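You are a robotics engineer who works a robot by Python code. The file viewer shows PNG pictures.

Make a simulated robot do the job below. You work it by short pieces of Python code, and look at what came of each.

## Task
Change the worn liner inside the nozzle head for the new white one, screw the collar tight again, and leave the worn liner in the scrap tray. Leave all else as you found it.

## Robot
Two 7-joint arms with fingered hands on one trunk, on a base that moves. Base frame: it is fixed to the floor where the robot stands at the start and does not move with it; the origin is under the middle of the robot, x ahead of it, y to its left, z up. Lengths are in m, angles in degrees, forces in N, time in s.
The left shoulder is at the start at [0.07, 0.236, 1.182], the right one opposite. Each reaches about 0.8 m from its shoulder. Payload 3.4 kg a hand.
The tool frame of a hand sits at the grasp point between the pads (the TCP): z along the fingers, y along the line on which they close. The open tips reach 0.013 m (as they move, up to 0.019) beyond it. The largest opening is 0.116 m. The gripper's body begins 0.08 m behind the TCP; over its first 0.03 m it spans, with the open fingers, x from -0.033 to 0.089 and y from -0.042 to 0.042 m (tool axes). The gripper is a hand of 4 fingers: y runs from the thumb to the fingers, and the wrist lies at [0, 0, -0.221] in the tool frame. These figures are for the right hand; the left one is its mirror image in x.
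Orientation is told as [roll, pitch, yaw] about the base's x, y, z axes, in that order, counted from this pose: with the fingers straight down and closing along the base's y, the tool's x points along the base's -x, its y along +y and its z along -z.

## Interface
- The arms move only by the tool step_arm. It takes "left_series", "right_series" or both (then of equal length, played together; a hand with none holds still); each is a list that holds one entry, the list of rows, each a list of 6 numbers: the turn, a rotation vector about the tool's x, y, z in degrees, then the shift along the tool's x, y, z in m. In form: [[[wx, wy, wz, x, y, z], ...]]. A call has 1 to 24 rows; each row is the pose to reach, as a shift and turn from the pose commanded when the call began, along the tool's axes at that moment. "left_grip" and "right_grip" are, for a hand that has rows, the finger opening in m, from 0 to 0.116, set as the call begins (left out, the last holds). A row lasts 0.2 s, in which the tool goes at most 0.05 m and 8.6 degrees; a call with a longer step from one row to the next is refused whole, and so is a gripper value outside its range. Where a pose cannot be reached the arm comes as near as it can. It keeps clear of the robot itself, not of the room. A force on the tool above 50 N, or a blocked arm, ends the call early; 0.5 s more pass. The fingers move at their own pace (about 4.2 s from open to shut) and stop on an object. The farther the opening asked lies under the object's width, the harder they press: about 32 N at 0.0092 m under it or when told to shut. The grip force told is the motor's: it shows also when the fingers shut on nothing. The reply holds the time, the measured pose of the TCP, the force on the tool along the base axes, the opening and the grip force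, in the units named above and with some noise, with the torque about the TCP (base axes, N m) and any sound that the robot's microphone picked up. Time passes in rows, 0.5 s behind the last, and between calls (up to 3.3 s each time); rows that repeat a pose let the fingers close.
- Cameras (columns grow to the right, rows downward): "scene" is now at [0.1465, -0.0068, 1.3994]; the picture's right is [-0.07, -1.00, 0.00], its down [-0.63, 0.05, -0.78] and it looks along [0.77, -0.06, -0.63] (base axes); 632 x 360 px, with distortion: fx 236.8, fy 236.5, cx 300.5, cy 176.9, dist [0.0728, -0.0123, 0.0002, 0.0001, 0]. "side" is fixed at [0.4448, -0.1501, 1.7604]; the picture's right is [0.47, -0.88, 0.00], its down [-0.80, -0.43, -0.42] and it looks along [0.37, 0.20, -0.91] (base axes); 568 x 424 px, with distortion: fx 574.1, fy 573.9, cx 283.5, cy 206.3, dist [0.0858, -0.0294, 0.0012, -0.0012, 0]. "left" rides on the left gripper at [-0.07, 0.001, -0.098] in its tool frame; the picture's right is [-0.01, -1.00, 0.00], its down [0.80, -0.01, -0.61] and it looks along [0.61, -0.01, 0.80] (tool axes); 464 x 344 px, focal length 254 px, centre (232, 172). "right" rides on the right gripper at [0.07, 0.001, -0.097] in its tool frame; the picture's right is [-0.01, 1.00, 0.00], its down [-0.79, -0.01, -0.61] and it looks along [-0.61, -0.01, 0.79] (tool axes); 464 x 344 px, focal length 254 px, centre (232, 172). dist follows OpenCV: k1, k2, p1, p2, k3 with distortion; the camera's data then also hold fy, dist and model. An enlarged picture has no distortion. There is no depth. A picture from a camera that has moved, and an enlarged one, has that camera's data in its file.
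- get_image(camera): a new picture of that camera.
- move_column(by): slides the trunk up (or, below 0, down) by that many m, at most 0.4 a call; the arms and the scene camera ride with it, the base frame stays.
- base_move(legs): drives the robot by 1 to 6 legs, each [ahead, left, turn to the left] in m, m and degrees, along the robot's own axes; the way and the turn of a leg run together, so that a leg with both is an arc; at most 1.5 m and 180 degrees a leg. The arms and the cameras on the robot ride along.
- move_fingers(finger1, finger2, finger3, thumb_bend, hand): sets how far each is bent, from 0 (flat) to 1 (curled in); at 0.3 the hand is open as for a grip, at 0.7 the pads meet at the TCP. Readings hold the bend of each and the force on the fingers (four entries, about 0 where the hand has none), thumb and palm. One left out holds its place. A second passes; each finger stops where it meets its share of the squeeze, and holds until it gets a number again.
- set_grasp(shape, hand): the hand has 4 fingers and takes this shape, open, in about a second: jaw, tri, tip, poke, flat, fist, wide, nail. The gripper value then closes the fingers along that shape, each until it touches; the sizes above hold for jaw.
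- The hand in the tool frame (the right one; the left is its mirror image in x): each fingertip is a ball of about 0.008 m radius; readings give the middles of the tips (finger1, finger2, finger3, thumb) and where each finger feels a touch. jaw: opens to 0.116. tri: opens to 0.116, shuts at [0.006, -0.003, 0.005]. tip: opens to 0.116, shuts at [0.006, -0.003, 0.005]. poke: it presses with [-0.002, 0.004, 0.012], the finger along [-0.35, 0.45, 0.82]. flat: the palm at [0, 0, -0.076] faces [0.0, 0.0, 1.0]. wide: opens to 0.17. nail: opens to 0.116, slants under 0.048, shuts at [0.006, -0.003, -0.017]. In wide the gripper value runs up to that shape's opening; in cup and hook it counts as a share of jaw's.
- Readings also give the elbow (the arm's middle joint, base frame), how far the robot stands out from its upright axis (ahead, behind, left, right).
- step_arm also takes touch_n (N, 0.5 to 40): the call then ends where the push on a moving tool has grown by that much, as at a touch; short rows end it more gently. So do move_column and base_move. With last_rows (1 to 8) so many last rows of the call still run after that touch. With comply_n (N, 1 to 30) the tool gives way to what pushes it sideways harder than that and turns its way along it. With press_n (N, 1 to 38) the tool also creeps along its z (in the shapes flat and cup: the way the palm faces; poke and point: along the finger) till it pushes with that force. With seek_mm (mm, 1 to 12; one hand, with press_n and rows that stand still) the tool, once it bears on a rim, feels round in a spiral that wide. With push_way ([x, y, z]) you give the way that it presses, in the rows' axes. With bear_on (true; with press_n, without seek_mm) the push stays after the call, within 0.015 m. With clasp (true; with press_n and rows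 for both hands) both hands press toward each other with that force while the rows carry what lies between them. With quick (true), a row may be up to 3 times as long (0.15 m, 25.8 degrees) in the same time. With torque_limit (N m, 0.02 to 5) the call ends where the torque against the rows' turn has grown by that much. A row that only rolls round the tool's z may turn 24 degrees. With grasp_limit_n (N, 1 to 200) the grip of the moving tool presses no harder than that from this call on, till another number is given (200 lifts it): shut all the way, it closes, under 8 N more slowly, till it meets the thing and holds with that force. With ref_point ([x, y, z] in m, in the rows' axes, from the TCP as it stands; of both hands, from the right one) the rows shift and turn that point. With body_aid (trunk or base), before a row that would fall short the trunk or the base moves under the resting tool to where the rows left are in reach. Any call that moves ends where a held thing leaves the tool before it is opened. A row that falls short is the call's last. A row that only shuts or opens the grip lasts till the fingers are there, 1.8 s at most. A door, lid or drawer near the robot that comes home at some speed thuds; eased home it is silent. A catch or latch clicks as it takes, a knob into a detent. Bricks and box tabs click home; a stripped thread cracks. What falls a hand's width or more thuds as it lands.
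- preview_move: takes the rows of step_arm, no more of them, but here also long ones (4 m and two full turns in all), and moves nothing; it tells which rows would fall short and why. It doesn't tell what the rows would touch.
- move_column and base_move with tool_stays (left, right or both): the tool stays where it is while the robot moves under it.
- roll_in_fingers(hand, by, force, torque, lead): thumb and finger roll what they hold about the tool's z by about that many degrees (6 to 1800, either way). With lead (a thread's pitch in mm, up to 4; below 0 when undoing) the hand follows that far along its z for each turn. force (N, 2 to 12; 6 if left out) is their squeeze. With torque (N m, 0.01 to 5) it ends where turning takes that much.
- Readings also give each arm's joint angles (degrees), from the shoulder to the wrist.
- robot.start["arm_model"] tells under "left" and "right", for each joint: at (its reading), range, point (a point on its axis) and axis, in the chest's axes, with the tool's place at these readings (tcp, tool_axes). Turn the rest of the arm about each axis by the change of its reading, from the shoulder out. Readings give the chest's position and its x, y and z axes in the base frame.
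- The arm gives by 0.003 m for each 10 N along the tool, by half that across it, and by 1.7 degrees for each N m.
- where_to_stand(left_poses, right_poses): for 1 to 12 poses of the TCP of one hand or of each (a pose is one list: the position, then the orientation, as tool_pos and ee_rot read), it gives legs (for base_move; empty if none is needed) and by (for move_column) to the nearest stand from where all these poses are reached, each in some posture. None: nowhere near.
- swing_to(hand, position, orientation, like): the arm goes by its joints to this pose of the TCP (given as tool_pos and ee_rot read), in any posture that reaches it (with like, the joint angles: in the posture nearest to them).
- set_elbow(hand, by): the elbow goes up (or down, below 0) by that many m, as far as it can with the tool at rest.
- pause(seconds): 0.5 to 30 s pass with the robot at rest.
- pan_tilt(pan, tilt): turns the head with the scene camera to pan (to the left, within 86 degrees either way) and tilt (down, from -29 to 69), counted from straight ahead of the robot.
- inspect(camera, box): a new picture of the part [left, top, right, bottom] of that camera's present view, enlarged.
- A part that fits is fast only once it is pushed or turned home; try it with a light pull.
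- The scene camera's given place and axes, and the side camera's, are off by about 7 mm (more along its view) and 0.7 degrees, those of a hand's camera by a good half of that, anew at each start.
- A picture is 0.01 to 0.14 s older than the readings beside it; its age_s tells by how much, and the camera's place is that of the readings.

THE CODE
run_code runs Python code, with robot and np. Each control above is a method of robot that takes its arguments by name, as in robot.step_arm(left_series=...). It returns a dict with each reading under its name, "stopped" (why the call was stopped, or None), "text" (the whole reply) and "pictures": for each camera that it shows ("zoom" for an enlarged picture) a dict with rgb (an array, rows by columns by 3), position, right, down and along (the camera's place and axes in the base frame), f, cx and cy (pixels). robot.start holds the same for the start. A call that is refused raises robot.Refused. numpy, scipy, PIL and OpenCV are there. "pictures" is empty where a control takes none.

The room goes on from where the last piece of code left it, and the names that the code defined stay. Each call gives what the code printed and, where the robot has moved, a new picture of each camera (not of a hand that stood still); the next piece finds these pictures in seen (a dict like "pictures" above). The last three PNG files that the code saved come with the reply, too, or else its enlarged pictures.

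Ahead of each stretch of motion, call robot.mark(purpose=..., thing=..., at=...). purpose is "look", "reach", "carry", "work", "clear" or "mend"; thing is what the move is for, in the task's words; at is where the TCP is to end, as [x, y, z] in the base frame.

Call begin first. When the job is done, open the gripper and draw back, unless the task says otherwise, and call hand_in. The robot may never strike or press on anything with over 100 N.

Request:
begin()

```text
The code runs in /workdir/runs/start0.
clock: 0.0
left_tool_pos: [0.5232, 0.1685, 1.1165]
left_ee_rot: [0.1, 0.1, 0.0]
left_force: [0.1, -0.2, -0.6]
left_moment: [0.01, -0.02, -0.01]
left_width: 0.1161
left_grasp_force: 0.0
left_shape: jaw
left_bend: [0.3, 0.3, 0.3, 0.3]
left_finger forces: [0.0, 0.0, 0.1, 0.0, 0.1, 0.1]
left_fingertips: [[-0.0186, 0.0667, 0.005], [0.0188, 0.0661, 0.0056], [0.0192, -0.0658, 0.0046], [-0.0181, -0.0655, 0.0038]]
left_joint angles: [99.4, 32.9, -75.0, 79.5, -85.6, 111.0, -41.6]
left_elbow: [0.3095, 0.3633, 1.227]
right_tool_pos: [0.5285, -0.2133, 1.1968]
right_ee_rot: [0.0, 0.0, 0.0]
right_force: [0.6, -0.8, 0.5]
right_moment: [0.02, 0.02, 0.01]
right_width: 0.1159
right_grasp_force: 0.0
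right_shape: jaw
right_bend: [0.3, 0.3, 0.3, 0.3]
right_finger forces: [0.1, 0.0, 0.1, 0.1, 0.0, 0.0]
right_fingertips: [[0.0193, 0.0657, 0.0045], [-0.0191, 0.0662, 0.0055], [-0.0187, -0.0656, 0.0049], [0.0191, -0.0663, 0.0052]]
right_joint angles: [114.0, 32.7, -83.6, 67.1, -77.9, 115.3, 128.3]
right_elbow: [0.2918, -0.3622, 1.2868]
trunk travel left (down, up): [-0.688, 0.252]
robot x, y, heading: [0.0026, 0.0027, 0.2]
stands out: [0.619, 0.263, 0.434, 0.427]
chest position: [0.0042, 0.0002, 1.1807]
chest axes: [[1.0, 0.0, -0.0034], [0.0, 1.0, 0.0001], [0.0034, -0.0001, 1.0]]
head pan, tilt: [-4.1, 39.0]
at 0 s; pictures: scene, right, left, side
```

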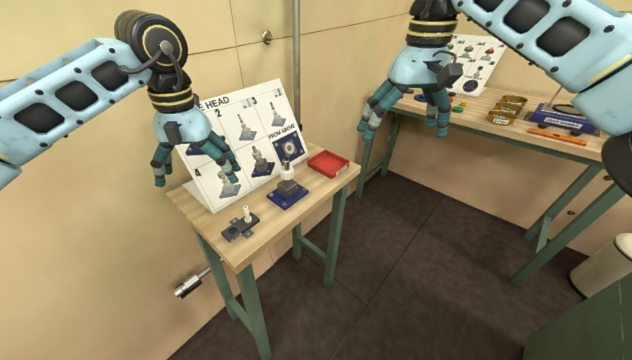

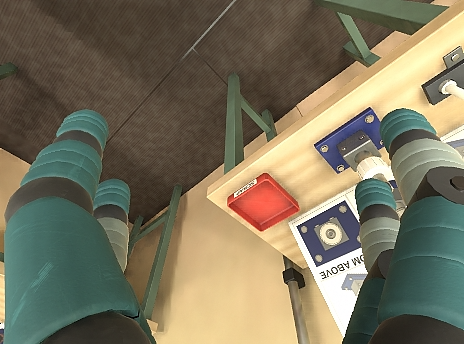

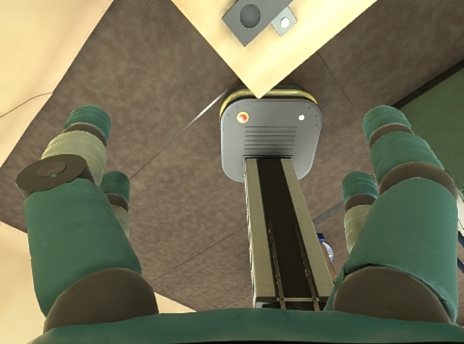

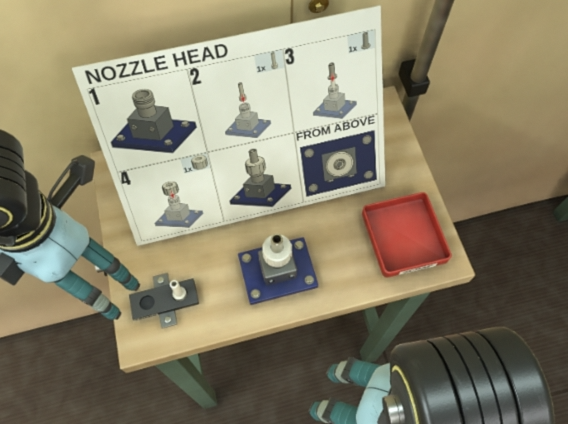

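```python
from PIL import Image
import os
def save(p,name):
    Image.fromarray(np.asarray(p['rgb']).astype(np.uint8)).save(name)
def zoom(cam,box,name):
    r=robot.inspect(camera=cam,box=box)
    p=r['pictures']['zoom']; save(p,name); 
    print(name,p['rgb'].shape,{k:v for k,v in p.items() if k!='rgb'})
    return p
z1=zoom('side',[80,40,290,160],'z1.png')
z2=zoom('side',[210,20,400,140],'z2.png')
z3=zoom('side',[110,120,300,240],'z3.png')
print(robot.start.keys())
print(robot.start['arm_model'])
```

```text
z1.png (421, 568, 3) {'position': array([ 0.4448, -0.1501,  1.7604]), 'right': array([ 0.4711, -0.8821,  0.    ]), 'down': array([-0.8007, -0.4276, -0.4196]), 'along': array([ 0.3701,  0.1976, -0.9077]), 'f': 1570.1, 'cx': 550.1, 'cy': 499.4, 'age_s': 0.038}
z2.png (421, 568, 3) {'position': array([ 0.4448, -0.1501,  1.7604]), 'right': array([ 0.4711, -0.8821,  0.    ]), 'down': array([-0.8007, -0.4276, -0.4196]), 'along': array([ 0.3701,  0.1976, -0.9077]), 'f': 1722.3, 'cx': 219.7, 'cy': 587.1, 'age_s': 0.038}
z3.png (421, 568, 3) {'position': array([ 0.4448, -0.1501,  1.7604]), 'right': array([ 0.4711, -0.8821,  0.    ]), 'down': array([-0.8007, -0.4276, -0.4196]), 'along': array([ 0.3701,  0.1976, -0.9077]), 'f': 1729.8, 'cx': 518.3, 'cy': 289.6, 'age_s': 0.038}
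dict_keys(['stopped', 'text', 'clock', 'left_tool_pos', 'left_ee_rot', 'left_force', 'left_moment', 'left_width', 'left_grasp_force', 'left_shape', 'left_bend', 'left_finger forces', 'left_fingertips', 'left_joint angles', 'left_elbow', 'right_tool_pos', 'right_ee_rot', 'right_force', 'right_moment', 'right_width', 'right_grasp_force', 'right_shape', 'right_bend', 'right_finger forces', 'right_fingertips', 'right_joint angles', 'right_elbow', 'trunk travel left (down, up)', 'robot x, y, heading', 'stands out', 'chest position', 'chest axes', 'head pan, tilt', 'pictures', 'arm_model'])
{'left': {'at': [99.4, 32.9, -75.02, 79.48, -85.64, 111.02, -41.58], 'range': [[-66.0, 170.0], [-23.0, 147.0], [-147.0, 147.0], [2.0, 144.0], [-164.0, 164.0], [-115.0, 115.0], [-172.0, 172.0]], 'point': [[0.066, 0.1693, 0.0003], [0.066, 0.2362, 0.0003], [0.134, 0.2808, 0.0118], [0.3061, 0.3615, 0.0484], [0.3869, 0.3133, 0.0857], [0.5143, 0.1692, 0.1604], [0.5146, 0.1692, 0.1054]], 'axis': [[0.0, -1.0, 0.0001], [-0.1667, 0.0001, 0.986], [-0.8278, -0.5432, -0.1399], [0.2995, -0.2171, -0.9291], [-0.6175, 0.6982, -0.3622], [0.748, 0.6637, 0.0042], [-0.0056, 0.0, 1.0]], 'slides': [False, False, False, False, False, False, False], 'tcp': [0.5156, 0.1692, -0.061], 'tool_axes': [[-1.0, -0.0001, -0.0056], [-0.0001, 1.0, 0.0], [0.0056, 0.0, -1.0]]}, 'right': {'at': [114.0, 32.67, -83.56, 67.14, -77.9, 115.26, 128.34], 'range': [[-66.0, 170.0], [-23.0, 147.0], [-147.0, 147.0], [2.0, 144.0], [-164.0, 164.0], [-115.0, 115.0], [-172.0, 172.0]], 'point': [[0.066, -0.1691, 0.0003], [0.066, -0.236, 0.0003], [0.129, -0.2803, 0.0286], [0.2888, -0.3596, 0.1039], [0.3728, -0.3287, 0.1513], [0.5186, -0.2129, 0.2402], [0.519, -0.2129, 0.1852]], 'axis': [[0.0, -1.0, 0.0001], [0.4098, -0.0001, -0.9122], [0.7678, -0.5398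, 0.345], [-0.4624, -0.0944, 0.8816], [0.7069, 0.561, 0.4308], [-0.6203, 0.7843, -0.0036], [0.0058, 0.0, -1.0]], 'slides': [False, False, False, False, False, False, False], 'tcp': [0.5199, -0.2129, 0.0188], 'tool_axes': [[-1.0, -0.0001, -0.0058], [-0.0001, 1.0, 0.0], [0.0058, 0.0, -1.0]]}}
at 0 s; pictures: z1.png, z2.png, z3.png
```

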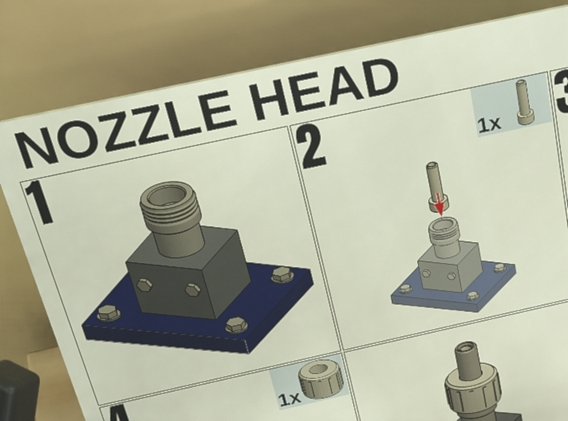

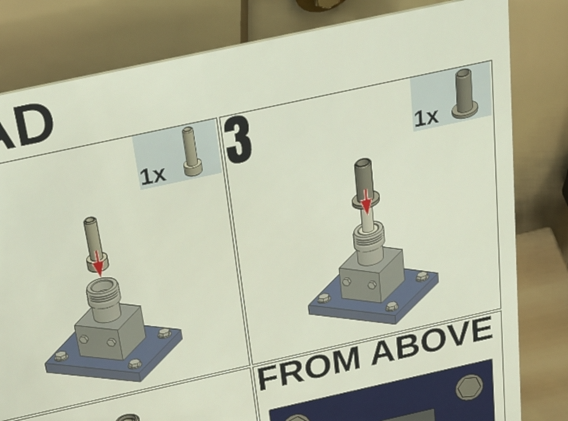

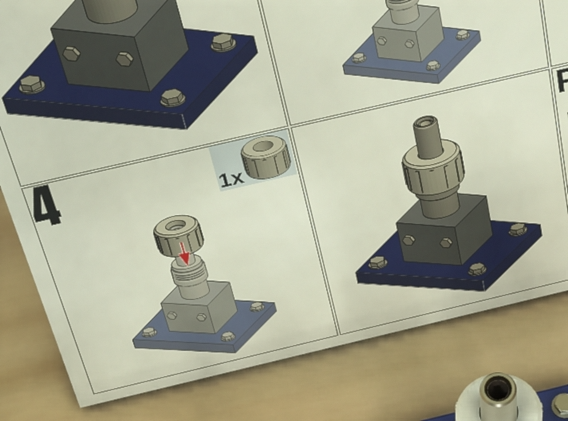

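```python
z4=zoom('side',[230,222,326,312],'z1.png')
z5=zoom('side',[118,262,213,333],'z2.png')
z6=zoom('side',[350,185,470,285],'z3.png')
```

```text
z1.png (421, 568, 3) {'position': array([ 0.4448, -0.1501,  1.7604]), 'right': array([ 0.4711, -0.8821,  0.    ]), 'down': array([-0.8007, -0.4276, -0.4196]), 'along': array([ 0.3701,  0.1976, -0.9077]), 'f': 2695.1, 'cx': 309.6, 'cy': -73.5, 'age_s': 0.038}
z2.png (421, 568, 3) {'position': array([ 0.4448, -0.1501,  1.7604]), 'right': array([ 0.4711, -0.8821,  0.    ]), 'down': array([-0.8007, -0.4276, -0.4196]), 'along': array([ 0.3701,  0.1976, -0.9077]), 'f': 3415.9, 'cx': 980.3, 'cy': -328.2, 'age_s': 0.038}
z3.png (421, 568, 3) {'position': array([ 0.4448, -0.1501,  1.7604]), 'right': array([ 0.4711, -0.8821,  0.    ]), 'down': array([-0.8007, -0.4276, -0.4196]), 'along': array([ 0.3701,  0.1976, -0.9077]), 'f': 2423.8, 'cx': -246.9, 'cy': 89.9, 'age_s': 0.038}
at 0 s; pictures: z1.png, z2.png, z3.png
```

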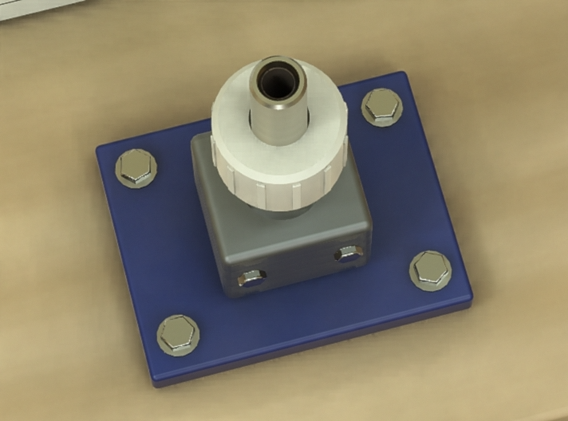

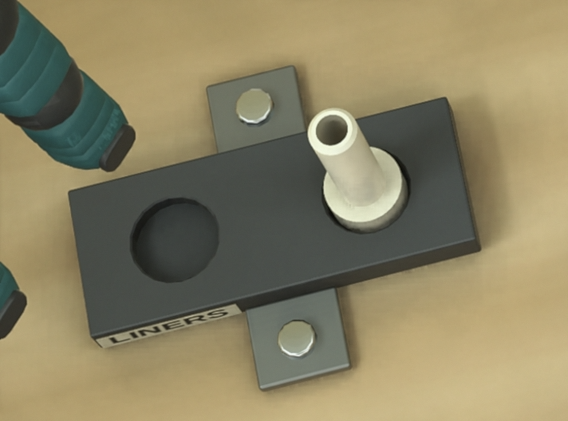

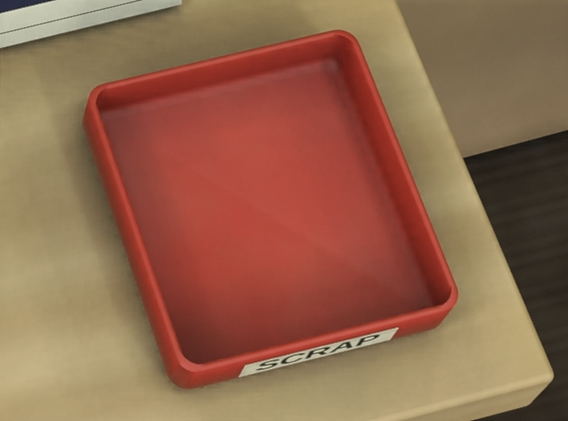

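```python
s1=zoom('scene',[240,155,345,215],'z1.png')
s2=zoom('scene',[190,190,295,250],'z2.png')
s3=zoom('scene',[275,133,380,193],'z3.png')
```

```text
z1.png (357, 632, 3) {'position': array([ 0.1465, -0.0068,  1.3994]), 'right': array([-7.230e-02, -9.974e-01,  1.000e-04]), 'down': array([-0.6297,  0.0455, -0.7755]), 'along': array([ 0.7734, -0.0561, -0.6314]), 'f': 1411.1, 'cx': 363.1, 'cy': 130.5, 'age_s': 0.035}
z2.png (357, 632, 3) {'position': array([ 0.1465, -0.0068,  1.3994]), 'right': array([-7.230e-02, -9.974e-01,  1.000e-04]), 'down': array([-0.6297,  0.0455, -0.7755]), 'along': array([ 0.7734, -0.0561, -0.6314]), 'f': 1416.7, 'cx': 658.0, 'cy': -77.3, 'age_s': 0.035}
z3.png (357, 632, 3) {'position': array([ 0.1465, -0.0068,  1.3994]), 'right': array([-7.230e-02, -9.974e-01,  1.000e-04]), 'down': array([-0.6297,  0.0455, -0.7755]), 'along': array([ 0.7734, -0.0561, -0.6314]), 'f': 1413.0, 'cx': 156.8, 'cy': 261.6, 'age_s': 0.035}
at 0 s; pictures: z1.png, z2.png, z3.png
```

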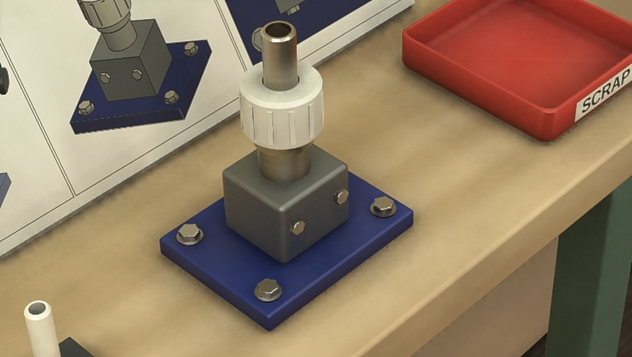

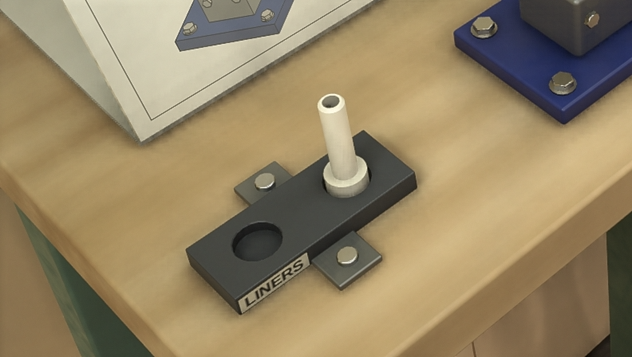

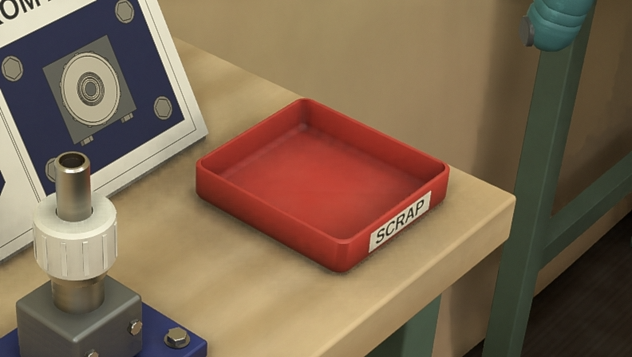

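```python
np.set_printoptions(precision=4,suppress=True)
def ray(p,u,v):
    f=p['f']; d=np.array(p['along'])+np.array(p['right'])*(u-p['cx'])/f+np.array(p['down'])*(v-p['cy'])/p.get('fy',f)
    return np.array(p['position'],float), d/np.linalg.norm(d)
def tri(*obs):
    A=np.zeros((3,3));b=np.zeros(3);rs=[]
    for p,u,v in obs:
        o,d=ray(p,u,v);M=np.eye(3)-np.outer(d,d);A+=M;b+=M@o;rs.append((o,M))
    x=np.linalg.solve(A,b)
    return x,[round(float(np.linalg.norm(M@(x-o))),4) for o,M in rs]
def onz(p,u,v,z):
    o,d=ray(p,u,v);return o+d*(z-o[2])/d[2]
def proj(p,X):
    d=np.array(X)-np.array(p['position']);a=d@np.array(p['along'])
    return np.array([p['cx']+p['f']*(d@np.array(p['right']))/a,p['cy']+p.get('fy',p['f'])*(d@np.array(p['down']))/a]).T
print('tip',tri((z4,278,79),(s1,279,29)))
print('bolt FL',tri((z4,177,333),(s1,267,287)))
print('bolt FR',tri((z4,431,267),(s1,383,203)))
print('bolt BL',tri((z4,135,165),(s1,189,231)))
print('plate FL',tri((z4,153,377),(s1,269,319)))
print('plate FR',tri((z4,472,297),(s1,413,209)))
print('plate BL',tri((z4,96,147),(s1,160,240)))
print('liner top',tri((z5,332,130),(s2,331,102)))
print('holder hole',tri((z5,174,240),(s2,257,241)))
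print('holder FL',tri((z5,91,336),(s2,238,300)))
print('holder FR',tri((z5,476,237),(s2,416,172)))
print('holder BL',tri((z5,69,191),(s2,186,249)))
print('holder BR',tri((z5,448,97),(s2,363,130)))
print('hbolt F',tri((z5,297,338),(s2,347,255)))
print('hbolt B',tri((z5,254,105),(s2,265,180)))
print('tray FL',tri((z6,183,370),(s3,342,242)))
print('tray FR',tri((z6,456,300),(s3,448,167)))
print('tray BR',tri((z6,351,33),(s3,304,98)))
print('tray BL',tri((z6,91,91),(s3,197,164)))
print('table corner',tri((z6,553,374),(s3,516,197)))
r1=zoom('right',[300,95,420,205],'z1.png')
r2=zoom('right',[400,50,464,130],'z2.png')
l1=zoom('left',[200,0,320,100],'z3.png')
```

```text
tip (array([ 0.7006, -0.0047,  1.0127]), [0.0021, 0.0021])
bolt FL (array([0.6463, 0.0062, 0.8938]), [0.0012, 0.0012])
bolt FR (array([ 0.7069, -0.0572,  0.8915]), [0.001, 0.001])
bolt BL (array([0.691 , 0.0469, 0.8933]), [0.002, 0.002])
plate FL (array([0.6308, 0.0065, 0.8873]), [0.0018, 0.0018])
plate FR (array([ 0.7053, -0.0734,  0.8874]), [0.0008, 0.0008])
plate BL (array([0.692, 0.063, 0.887]), [0.0024, 0.0024])
liner top (array([0.5913, 0.1081, 0.9436]), [0.0024, 0.0024])
holder hole (array([0.5559, 0.1437, 0.8949]), [0.0024, 0.0024])
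holder FL (array([0.5248, 0.1477, 0.8952]), [0.003, 0.003])
holder FR (array([0.5939, 0.0763, 0.8914]), [0.0022, 0.0022])
holder BL (array([0.5539, 0.1748, 0.8947]), [0.0028, 0.0028])
holder BR (array([0.623 , 0.1033, 0.8904]), [0.002, 0.002])
hbolt F (array([0.55  , 0.104 , 0.8887]), [0.0018, 0.0018])
hbolt B (array([0.5974, 0.1476, 0.8877]), [0.0027, 0.0027])
tray FL (array([ 0.7702, -0.1578,  0.8985]), [0.0003, 0.0003])
tray FR (array([ 0.8465, -0.2379,  0.8929]), [0.0003, 0.0003])
tray BR (array([ 0.933 , -0.1607,  0.8919]), [0.001, 0.001])
tray BL (array([ 0.8592, -0.0813,  0.8948]), [0.0022, 0.0022])
table corner (array([ 0.8478, -0.2849,  0.8664]), [0.0007, 0.0007])
z1.png (344, 464, 3) {'position': array([ 0.4584, -0.2128,  1.2945]), 'right': array([ 0.0086,  1.    , -0.0007]), 'down': array([ 0.7954, -0.0064,  0.6061]), 'along': array([ 0.606 , -0.0057, -0.7954]), 'f': 795.1, 'cx': -168.3, 'cy': 240.8, 'age_s': 0.041}
z2.png (344, 464, 3) {'position': array([ 0.4584, -0.2128,  1.2945]), 'right': array([ 0.0086,  1.    , -0.0007]), 'down': array([ 0.7954, -0.0064,  0.6061]), 'along': array([ 0.606 , -0.0057, -0.7954]), 'f': 1093.2, 'cx': -533.6, 'cy': 524.6, 'age_s': 0.041}
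z3.png (344, 464, 3) {'position': array([0.592 , 0.1696, 1.2151]), 'right': array([ 0.0084, -1.    , -0.    ]), 'down': array([-0.7939, -0.0066,  0.608 ]), 'along': array([-0.608 , -0.0051, -0.7939]), 'f': 874.6, 'cx': 135.7, 'cy': 591.7, 'age_s': 0.043}
at 0 s; pictures: z1.png, z2.png, z3.png
```

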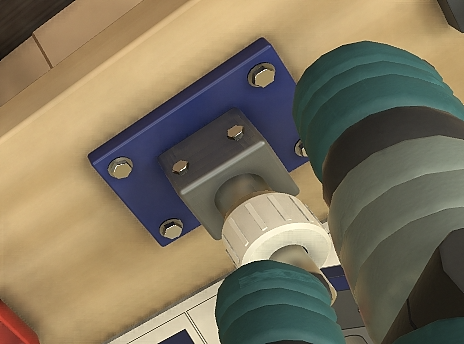

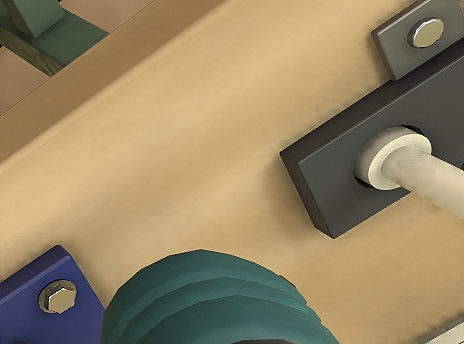

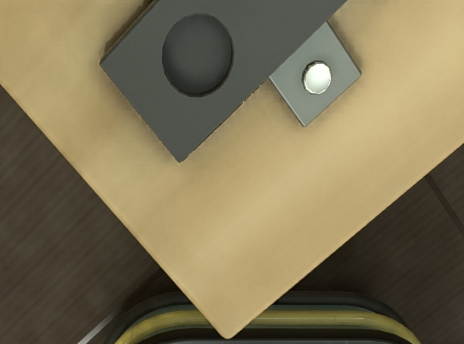

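```python
import cv2
from scipy.spatial.transform import Rotation as Rot
from scipy.optimize import least_squares
P0=robot.start['pictures']
print({k:v for k,v in P0['scene'].items() if k!='rgb'})
def und(p,u,v):
    if 'dist' not in p: return u,v
    K=np.array([[p['f'],0,p['cx']],[0,p.get('fy',p['f']),p['cy']],[0,0,1]])
    q=cv2.undistortPoints(np.array([[[u,v]]],float),K,np.array(p['dist'],float),P=K)[0,0]
    return q[0],q[1]
sc=P0['scene'];sd=P0['side'];lf=P0['left'];rt=P0['right']
for n,(u,v),z in [('green corner',(523,345),0),('green2',(590,293),0),('bin',(580,290),0),('bench leg',(515,284),0),('leg FR',(329,285),0),('leg BR',(297,258),0),('table FL',(236,267),.87),('table FR',(361,166),.87),('table BL',(166,193),.87)]:
    print(n,onz(sc,*und(sc,u,v),z))
for n,(u,v),z in [('table FL',(122,368),.87),('table FR',(473,276),.87),('sheet BL',(138,245),.872),('sheet BR',(385,187),.872)]:
    print(n,onz(sd,*und(sd,u,v),z))
print('sheet TR',tri((sd,*und(sd,380,7)),(sc,*und(sc,279,79))))
for n,(u,v),z in [('base FL',(222,100),.2),('base FR',(318,100),.2),('base F',(270,90),.2),('base BL',(222,180),.25),('base BR',(312,178),.25)]:
    print(n,onz(lf,u,v,z))
a=zoom('scene',[420,200,632,360],'z1.png')
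a=zoom('side',[290,110,390,200],'z2.png')
a=zoom('side',[105,80,200,155],'z3.png')
```

```text
{'position': array([ 0.1465, -0.0068,  1.3994]), 'right': array([-0.0723, -0.9974,  0.0001]), 'down': array([-0.6297,  0.0455, -0.7755]), 'along': array([ 0.7734, -0.0561, -0.6314]), 'f': 236.8, 'cx': 300.5, 'cy': 176.9, 'fy': 236.5, 'dist': array([ 0.0728, -0.0123,  0.0002,  0.0001,  0.    ]), 'model': 'radial', 'age_s': 0.035}
green corner [ 0.5031 -1.1072  0.    ]
green2 [ 0.7244 -1.6622  0.    ]
bin [ 0.7422 -1.6254  0.    ]
bench leg [ 0.7881 -1.3015  0.    ]
leg FR [ 0.8336 -0.2263  0.    ]
leg BR [ 1.0225 -0.0474  0.    ]
table FL [0.4659 0.1244 0.87  ]
table FR [ 0.8431 -0.2838  0.87  ]
table BL [0.7446 0.3819 0.87  ]
table FL [0.4597 0.1311 0.87  ]
table FR [ 0.8425 -0.2824  0.87  ]
sheet BL [0.6327 0.2211 0.872 ]
sheet BR [ 0.9221 -0.0941  0.872 ]
sheet TR (array([1.0413, 0.0094, 1.1297]), [0.0037, 0.0037])
base FL [0.1891 0.2075 0.2   ]
base FR [ 0.1924 -0.1893  0.2   ]
base F [0.2325 0.0133 0.2   ]
base BL [-0.1969  0.212   0.25  ]
base BR [-0.1806 -0.2265  0.25  ]
z1.png (357, 632, 3) {'position': array([ 0.1465, -0.0068,  1.3994]), 'right': array([-0.0723, -0.9974,  0.0001]), 'down': array([-0.6297,  0.0455, -0.7755]), 'along': array([ 0.7734, -0.0561, -0.6314]), 'f': 551.6, 'cx': -98.2, 'cy': -49.5, 'age_s': 0.035}
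z2.png (421, 568, 3) {'position': array([ 0.4448, -0.1501,  1.7604]), 'right': array([ 0.4711, -0.8821,  0.    ]), 'down': array([-0.8007, -0.4276, -0.4196]), 'along': array([ 0.3701,  0.1976, -0.9077]), 'f': 2692.7, 'cx': 19.4, 'cy': 450.9, 'age_s': 0.038}
z3.png (421, 568, 3) {'position': array([ 0.4448, -0.1501,  1.7604]), 'right': array([ 0.4711, -0.8821,  0.    ]), 'down': array([-0.8007, -0.4276, -0.4196]), 'along': array([ 0.3701,  0.1976, -0.9077]), 'f': 3235.4, 'cx': 1015.9, 'cy': 708.2, 'age_s': 0.038}
at 0 s; pictures: z1.png, z2.png, z3.png
```

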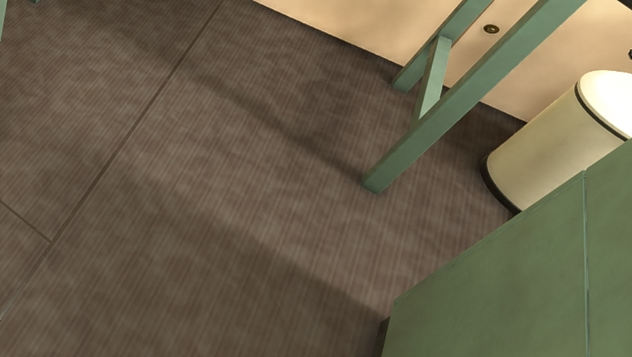

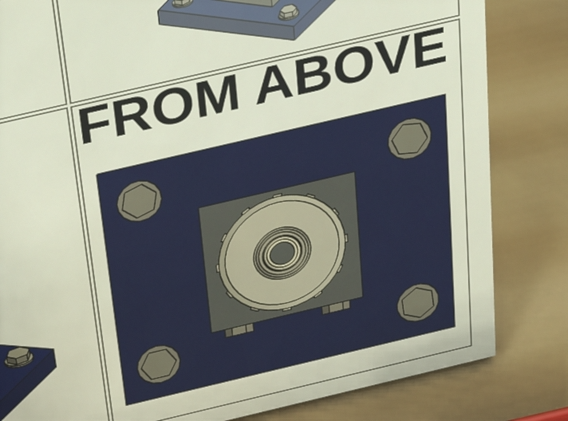

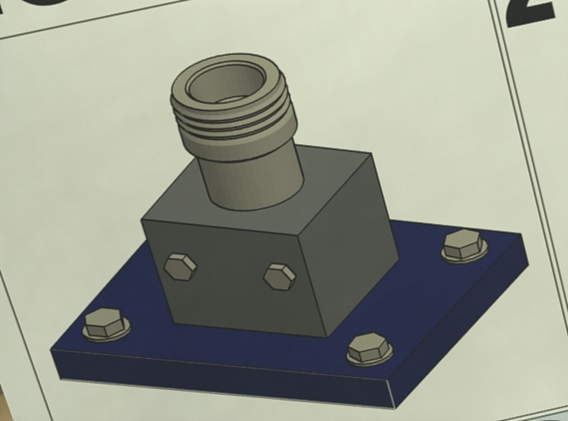

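```python
for n,(u,v),z in [('cab a',(464,68),0),('cab b',(395,105),0)]:
    print(n,onz(lf,u,v,z))
def adj(p,c):
    # c: 3 shift (camera axes), 3 rotvec (camera axes)
    R=np.array([p['right'],p['down'],p['along']],float).T
    q=dict(p); q['position']=np.array(p['position'])+R@c[:3]
    R2=R@Rot.from_rotvec(c[3:]).as_matrix()
    q['right'],q['down'],q['along']=R2.T
    return q
obs0={
'tip':[('side',z4,278,79),('scene',s1,279,29)],
'bFL':[('side',z4,177,333),('scene',s1,267,286),('right',r1,262,76)],
'bFR':[('side',z4,431,267),('scene',s1,383,202),('right',r1,120,169)],
'bBL':[('side',z4,135,165),('scene',s1,189,230)],
'bBR':[('side',z4,382,104),('right',r1,172,231)],
'pFL':[('side',z4,153,377),('scene',s1,269,319),('right',r1,270,43)],
'pFR':[('side',z4,472,297),('scene',s1,413,209),('right',r1,91,163)],
'pBL':[('side',z4,96,147),('scene',s1,160,240)],
'pBR':[('side',z4,405,70),('right',r1,162,248)],
'liner':[('side',z5,332,130),('scene',s2,331,102)],
'hole':[('side',z5,174,240),('scene',s2,257,241),('left',l1,198,55)],
'hFL':[('side',z5,91,336),('scene',s2,238,300),('left',l1,179,162)],
'hFR':[('side',z5,476,237),('scene',s2,416,172),('right',r2,298,165)],
'hBL':[('side',z5,69,191),('scene',s2,186,249),('left',l1,103,70)],
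'hBR':[('side',z5,448,97),('scene',s2,363,130),('right',r2,333,239)],
'hbF':[('side',z5,297,338),('scene',s2,347,255),('left',l1,317,78),('right',r2,427,34)],
'hbB':[('side',z5,254,105),('scene',s2,265,180)],
'tFL':[('side',z6,183,370),('scene',s3,342,242)],
'tFR':[('side',z6,456,300),('scene',s3,448,167)],
'tBR':[('side',z6,351,33),('scene',s3,304,98)],
'tBL':[('side',z6,91,91),('scene',s3,197,164)],
'corner':[('side',z6,553,374),('scene',s3,516,197)],
}
def BA(obs,sig):
    cams=list(sig);names=list(obs)
    x0=np.concatenate([np.zeros(6*len(cams))]+[tri(*[o[1:] for o in obs[n]])[0] for n in names])
    def res(x):
        r=[]
        C={c:x[6*i:6*i+6] for i,c in enumerate(cams)}
        for c in cams: r+=list(C[c][:3]/sig[c][0])+list(C[c][3:]/np.radians(sig[c][1]))
        for j,n in enumerate(names):
            X=x[6*len(cams)+3*j:][:3]
            for c,p,u,v in obs[n]: r+=list((proj(adj(p,C[c]),X)-[u,v])/1.2)
        return np.array(r)
    s=least_squares(res,x0,loss='soft_l1',x_scale=0.003)
    C={c:s.x[6*i:6*i+6] for i,c in enumerate(cams)}
    X={n:s.x[6*len(cams)+3*j:][:3] for j,n in enumerate(names)}
    return C,X,s
sig={'side':(.004,.4),'scene':(.004,.4),'left':(.0023,.23),'right':(.0023,.23)}
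C0,X0,s=BA(obs0,sig)
for c in C0: print(c,C0[c][:3],np.degrees(C0[c][3:]))
for n in X0: print(n,X0[n],[np.round(proj(adj(p,C0[c]),X0[n])-[u,v],1) for c,p,u,v in obs0[n]])
print('plate centre',np.mean([X0[k] for k in ['bFL','bFR','bBL','bBR']],0))
d=X0['pBL']+X0['pBR']-X0['pFL']-X0['pFR'];print(np.degrees(np.arctan2(d[1],d[0])),np.linalg.norm(d)/2)
d=X0['pBL']-X0['pBR']+X0['pFL']-X0['pFR'];print(np.degrees(np.arctan2(d[1],d[0]))-90,np.linalg.norm(d)/2)
```

```text
cab a [ 0.2709 -0.8968  0.    ]
cab b [ 0.0911 -0.6513  0.    ]
side [-0.001   0.0006  0.0077] [ 0.1448 -0.1334  0.2307]
scene [-0.0037 -0.002  -0.007 ] [ 0.15   -0.1978  0.2342]
left [-0.0003  0.0009 -0.0019] [-0.0041  0.0067 -0.0011]
right [-0.0025 -0.001   0.0019] [ 0.033  -0.2116 -0.6096]
tip [ 0.6994 -0.0003  1.0186] [array([0.4, 0.3]), array([-1. , -0.2])]
bFL [0.647  0.0111 0.8979] [array([ 0. , -0.3]), array([1.3, 0.9]), array([0.8, 0.3])]
bFR [ 0.7059 -0.0521  0.8977] [array([-0.1, -0.2]), array([0.8, 0.5]), array([0.3, 0.3])]
bBL [0.6909 0.0517 0.899 ] [array([-0.1, -0.1]), array([0.2, 0. ])]
bBR [ 0.7489 -0.0117  0.8996] [array([ 0.1, -0. ]), array([ 0.1, -0.1])]
pFL [0.6315 0.012  0.8914] [array([-0.4,  0.9]), array([-1.2, -0.5]), array([-1.2,  0.9])]
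pFR [ 0.7045 -0.0682  0.8931] [array([-0.2, -0.3]), array([0.7, 0.1]), array([ 0.1, -0.2])]
pBL [0.6923 0.0681 0.8918] [array([0.4, 0.3]), array([-0.8, -0.2])]
pBR [ 0.7652 -0.0123  0.8954] [array([ 0.2, -0.1]), array([ 0.3, -0.3])]
liner [0.5931 0.1133 0.9462] [array([0.1, 0. ]), array([-0.1, -0. ])]
hole [0.5588 0.15   0.8951] [array([ 0.7, -1.2]), array([0.2, 0.5]), array([-0.3,  1.4])]
hFL [0.5279 0.1547 0.8945] [array([ 1.2, -0.3]), array([-2. ,  0.3]), array([0.1, 0.7])]
hFR [0.5955 0.0818 0.8947] [array([-0.1,  0. ]), array([-0.7, -1.4]), array([-0.6, -0.7])]
hBL [0.5555 0.1801 0.8977] [array([-0.8,  2.8]), array([ 0.7, -1.2]), array([-0.4, -1.4])]
hBR [0.6243 0.1085 0.894 ] [array([-1.2, -0.1]), array([ 0.9, -0.2]), array([-0.5,  0.2])]
hbF [0.5526 0.1102 0.8886] [array([-0.3, -0.4]), array([0.6, 1.2]), array([ 0.7, -0.6]), array([ 0.5, -0.3])]
hbB [0.5994 0.1534 0.8899] [array([0.1, 0.1]), array([-0.3, -0.1])]
tFL [ 0.7672 -0.152   0.906 ] [array([-0.4, -0.4]), array([1.1, 0.2])]
tFR [ 0.8411 -0.2309  0.9019] [array([-0.2, -0.2]), array([0.4, 0.1])]
tBR [ 0.926  -0.1546  0.9021] [array([-0.2, -0.2]), array([0.5, 0.1])]
tBL [ 0.855  -0.0756  0.9034] [array([0.5, 0.4]), array([-1.6, -0.3])]
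corner [ 0.8424 -0.2768  0.8756] [array([0.4, 0.4]), array([-1.4, -0.2])]
plate centre [ 0.6982 -0.0002  0.8986]
42.65062643848817 0.08264492954282143
42.2424970276503 0.10849686004728842
at 0 s; pictures: none, as the robot has not moved
```

```python
a=zoom('left',[264,40,464,190],'z1.png')
b=zoom('scene',[490,290,595,360],'z2.png')
```

```text
z1.png (344, 464, 3) {'position': array([0.592 , 0.1696, 1.2151]), 'right': array([ 0.0084, -1.    , -0.    ]), 'down': array([-0.7939, -0.0066,  0.608 ]), 'along': array([-0.608 , -0.0051, -0.7939]), 'f': 583.0, 'cx': -68.1, 'cy': 302.7, 'age_s': 0.043}
z2.png (357, 632, 3) {'position': array([ 0.1465, -0.0068,  1.3994]), 'right': array([-0.0723, -0.9974,  0.0001]), 'down': array([-0.6297,  0.0455, -0.7755]), 'along': array([ 0.7734, -0.0561, -0.6314]), 'f': 1253.9, 'cx': -875.2, 'cy': -553.7, 'age_s': 0.035}
at 0 s; pictures: z1.png, z2.png
```

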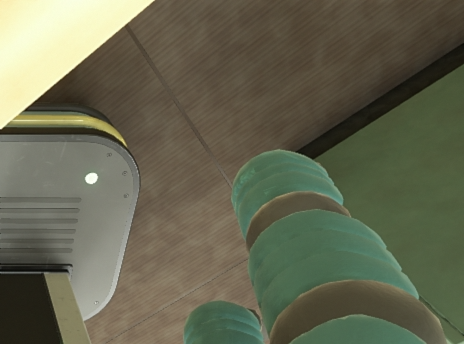

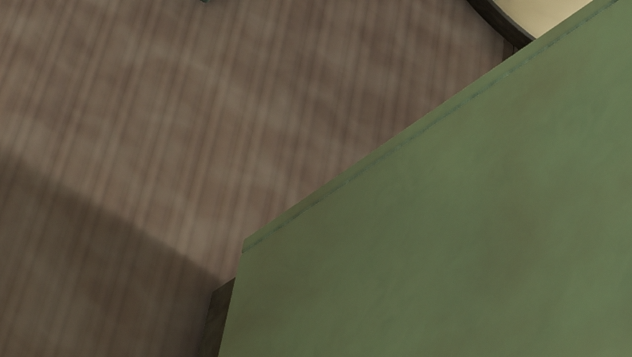

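```python
H=42.4
nv=np.array([np.cos(np.radians(H)),np.sin(np.radians(H)),0]);tv=np.array([-nv[1],nv[0],0])
for p,u,v in [(a,464,42),(a,298,151),(b,213,292),(b,201,356)]:
    X=onz(p,u,v,0);print('floor',X,X@nv)
for z in (.04,.06,.08,.1):
    print(z,[round(onz(p,u,v,z)@nv,3) for p,u,v in [(a,464,64),(a,313,160),(b,243,240),(b,218,356)]])
for z in (0.05,.1,.2,.25):
  print(z,[onz(a,u,v,z)[:2] for u,v in [(40,107),(100,111),(139,175),(117,295),(90,317)]])
tgt=0.085*nv-0.432*tv
d=tgt[:2]-np.array([0.0026,0.0027]);th=np.radians(H-0.2)
ang=-(th/2+np.radians(0.2))
v=np.array([[np.cos(ang),-np.sin(ang)],[np.sin(ang),np.cos(ang)]])@d/(np.sin(th/2)/(th/2))
print(tgt,v)
```

```text
floor [ 0.3123 -0.8734  0.    ] -0.35832385493771307
floor [ 0.0864 -0.6361  0.    ] -0.3651242246925173
floor [ 0.4932 -1.087   0.    ] -0.36876405868661444
floor [ 0.4448 -1.0372  0.    ] -0.37094389499379465
0.04 [np.float64(-0.373), np.float64(-0.377), np.float64(-0.368), np.float64(-0.369)]
0.06 [np.float64(-0.357), np.float64(-0.361), np.float64(-0.361), np.float64(-0.362)]
0.08 [np.float64(-0.341), np.float64(-0.345), np.float64(-0.354), np.float64(-0.355)]
0.1 [np.float64(-0.326), np.float64(-0.329), np.float64(-0.347), np.float64(-0.348)]
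0.05 [array([ 0.1951, -0.0502]), array([ 0.1881, -0.1719]), array([ 0.0502, -0.2814]), array([-0.2722, -0.299 ]), array([-0.3431, -0.2439])]
0.1 [array([ 0.2122, -0.0408]), array([ 0.2054, -0.1572]), array([ 0.0734, -0.2621]), array([-0.2351, -0.2789]), array([-0.303 , -0.2261])]
0.2 [array([ 0.2462, -0.0219]), array([ 0.2401, -0.1279]), array([ 0.1199, -0.2234]), array([-0.161 , -0.2386]), array([-0.2227, -0.1906])]
0.25 [array([ 0.2633, -0.0125]), array([ 0.2574, -0.1132]), array([ 0.1432, -0.204 ]), array([-0.1239, -0.2185]), array([-0.1826, -0.1729])]
[ 0.3541 -0.2617  0.    ] [ 0.2367 -0.3826]
at 0 s; pictures: none, as the robot has not moved
```

```python
robot.mark(purpose='reach',thing='nozzle head',at=[0.627,0.215,1.117])
r=robot.base_move(legs=[[0.2367,-0.3826,42.2]])
print(r['text'])
r=robot.pan_tilt(pan=-8,tilt=55)
print(r['text'])
last=r
```

```text
clock: 3.2
left_tool_pos: [0.6436, 0.2017, 1.1167]
left_ee_rot: [0.1, 0.3, 40.1]
left_force: [0.1, 0.4, 1.0]
left_moment: [0.02, 0.0, 0.0]
left_width: 0.1161
left_grasp_force: 0.0
left_shape: jaw
left_bend: [0.3, 0.3, 0.3, 0.3]
left_finger forces: [0.0, 0.0, 0.1, 0.1, 0.1, 0.1]
left_fingertips: [[-0.0186, 0.0667, 0.005], [0.0188, 0.0661, 0.0056], [0.0192, -0.0658, 0.0046], [-0.0181, -0.0655, 0.0038]]
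left_joint angles: [99.4, 32.9, -75.0, 79.4, -85.6, 111.0, -41.7]
left_elbow: [0.3555, 0.211, 1.2287]
right_tool_pos: [0.8944, -0.0865, 1.1975]
right_ee_rot: [0.0, 0.2, 40.0]
right_force: [-0.3, -0.2, 0.0]
right_moment: [0.01, 0.01, 0.01]
right_width: 0.1159
right_grasp_force: 0.0
right_shape: jaw
right_bend: [0.3, 0.3, 0.3, 0.3]
right_finger forces: [0.0, 0.1, 0.1, 0.0, 0.0, 0.0]
right_fingertips: [[0.0193, 0.0657, 0.0045], [-0.0191, 0.0662, 0.0055], [-0.0187, -0.0656, 0.0049], [0.0191, -0.0663, 0.0052]]
right_joint angles: [114.0, 32.6, -83.6, 67.0, -77.9, 115.3, 128.3]
right_elbow: [0.8067, -0.3484, 1.2833]
trunk travel left (down, up): [-0.688, 0.252]
robot x, y, heading: [0.3503, -0.2662, 40.2]
stands out: [0.619, 0.263, 0.433, 0.428]
chest position: [0.3553, -0.2607, 1.1824]
chest axes: [[0.7643, 0.6448, -0.0038], [-0.6448, 0.7643, 0.0005], [0.0033, 0.0021, 1.0]]
head pan, tilt: [-4.1, 39.0]
clock: 4.4
left_tool_pos: [0.6423, 0.2029, 1.1166]
left_ee_rot: [0.0, 0.2, 40.2]
left_force: [-0.4, 0.4, -0.2]
left_moment: [0.01, -0.01, -0.03]
left_width: 0.1161
left_grasp_force: 0.0
left_shape: jaw
left_bend: [0.3, 0.3, 0.3, 0.3]
left_finger forces: [0.0, 0.0, 0.0, 0.0, 0.1, 0.0]
left_fingertips: [[-0.0186, 0.0667, 0.005], [0.0188, 0.0661, 0.0056], [0.0192, -0.0658, 0.0046], [-0.0181, -0.0655, 0.0038]]
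left_joint angles: [99.4, 32.9, -75.0, 79.4, -85.6, 111.0, -41.6]
left_elbow: [0.3555, 0.211, 1.2287]
right_tool_pos: [0.8927, -0.0861, 1.1959]
right_ee_rot: [0.0, 0.1, 40.2]
right_force: [0.4, -0.2, 0.3]
right_moment: [-0.01, -0.06, -0.01]
right_width: 0.1159
right_grasp_force: 0.1
right_shape: jaw
right_bend: [0.3, 0.3, 0.3, 0.3]
right_finger forces: [0.0, 0.0, 0.1, 0.0, 0.0, 0.0]
right_fingertips: [[0.0193, 0.0657, 0.0045], [-0.0191, 0.0662, 0.0055], [-0.0187, -0.0656, 0.0049], [0.0191, -0.0663, 0.0052]]
right_joint angles: [114.0, 32.6, -83.6, 67.1, -77.9, 115.3, 128.3]
right_elbow: [0.8067, -0.3484, 1.2833]
trunk travel left (down, up): [-0.688, 0.252]
robot x, y, heading: [0.3504, -0.2662, 40.2]
stands out: [0.619, 0.263, 0.434, 0.427]
chest position: [0.3546, -0.2622, 1.1822]
chest axes: [[0.7643, 0.6449, -0.0034], [-0.6449, 0.7643, 0.0001], [0.0027, 0.0021, 1.0]]
head pan, tilt: [-8.0, 55.0]
at 4 s; pictures: scene, right, left, side
```

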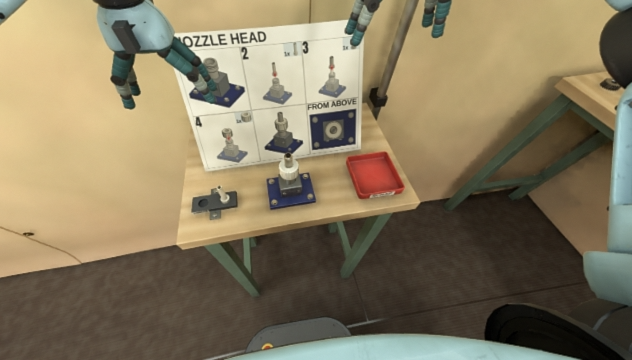

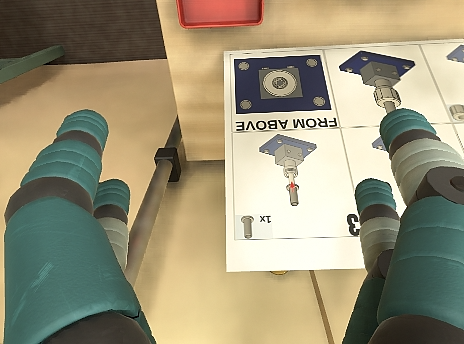

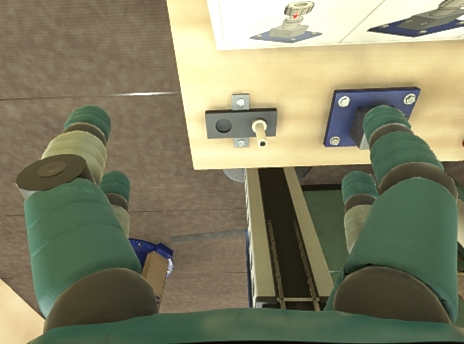

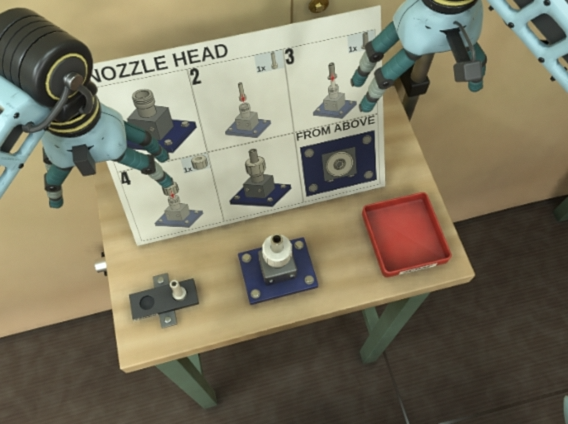

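```python
s4=zoom('scene',[237,150,343,210],'z1.png')
s5=zoom('scene',[165,170,270,230],'z2.png')
l2=zoom('left',[195,85,285,155],'z3.png')
```

```text
z1.png (357, 632, 3) {'position': array([ 0.4588, -0.1881,  1.3756]), 'right': array([ 0.5324, -0.8465,  0.0004]), 'down': array([-0.6949, -0.4373, -0.5708]), 'along': array([ 0.4834,  0.3036, -0.8211]), 'f': 1411.1, 'cx': 377.7, 'cy': 160.2, 'age_s': 0.047}
z2.png (357, 632, 3) {'position': array([ 0.4588, -0.1881,  1.3756]), 'right': array([ 0.5324, -0.8465,  0.0004]), 'down': array([-0.6949, -0.4373, -0.5708]), 'along': array([ 0.4834,  0.3036, -0.8211]), 'f': 1414.8, 'cx': 803.0, 'cy': 41.1, 'age_s': 0.047}
z3.png (344, 464, 3) {'position': array([0.6945, 0.248 , 1.2144]), 'right': array([ 0.6506, -0.7595, -0.0007]), 'down': array([-0.6024, -0.5166,  0.6084]), 'along': array([-0.4624, -0.3954, -0.7937]), 'f': 1249.4, 'cx': 192.7, 'cy': 427.5, 'age_s': 0.021}
at 4 s; pictures: z1.png, z2.png, z3.png
```

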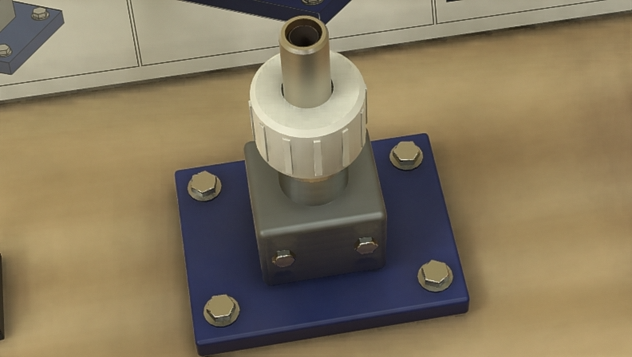

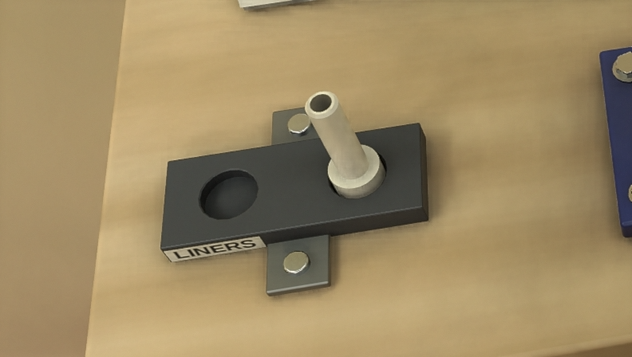

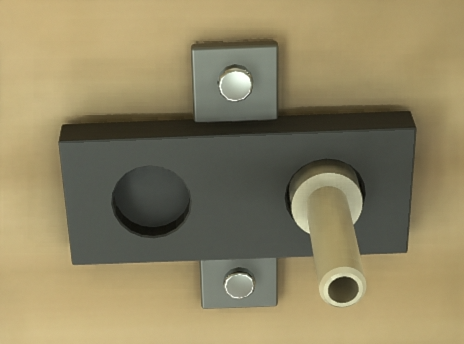

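```python
l3=zoom('left',[315,80,425,160],'z1.png')
s6=zoom('scene',[322,145,427,205],'z2.png')
r3=zoom('right',[335,45,425,115],'z3.png')
```

```text
z1.png (344, 464, 3) {'position': array([0.6945, 0.248 , 1.2144]), 'right': array([ 0.6506, -0.7595, -0.0007]), 'down': array([-0.6024, -0.5166,  0.6084]), 'along': array([-0.4624, -0.3954, -0.7937]), 'f': 1072.4, 'cx': -350.1, 'cy': 391.3, 'age_s': 0.021}
z2.png (357, 632, 3) {'position': array([ 0.4588, -0.1881,  1.3756]), 'right': array([ 0.5324, -0.8465,  0.0004]), 'down': array([-0.6949, -0.4373, -0.5708]), 'along': array([ 0.4834,  0.3036, -0.8211]), 'f': 1411.1, 'cx': -117.8, 'cy': 190.0, 'age_s': 0.047}
z3.png (344, 464, 3) {'position': array([ 0.8383, -0.1316,  1.294 ]), 'right': array([-0.6379,  0.7701, -0.0009]), 'down': array([0.613 , 0.5084, 0.6049]), 'along': array([ 0.4662,  0.3854, -0.7964]), 'f': 1249.4, 'cx': -495.3, 'cy': 624.1, 'age_s': 0.019}
at 4 s; pictures: z1.png, z2.png, z3.png
```

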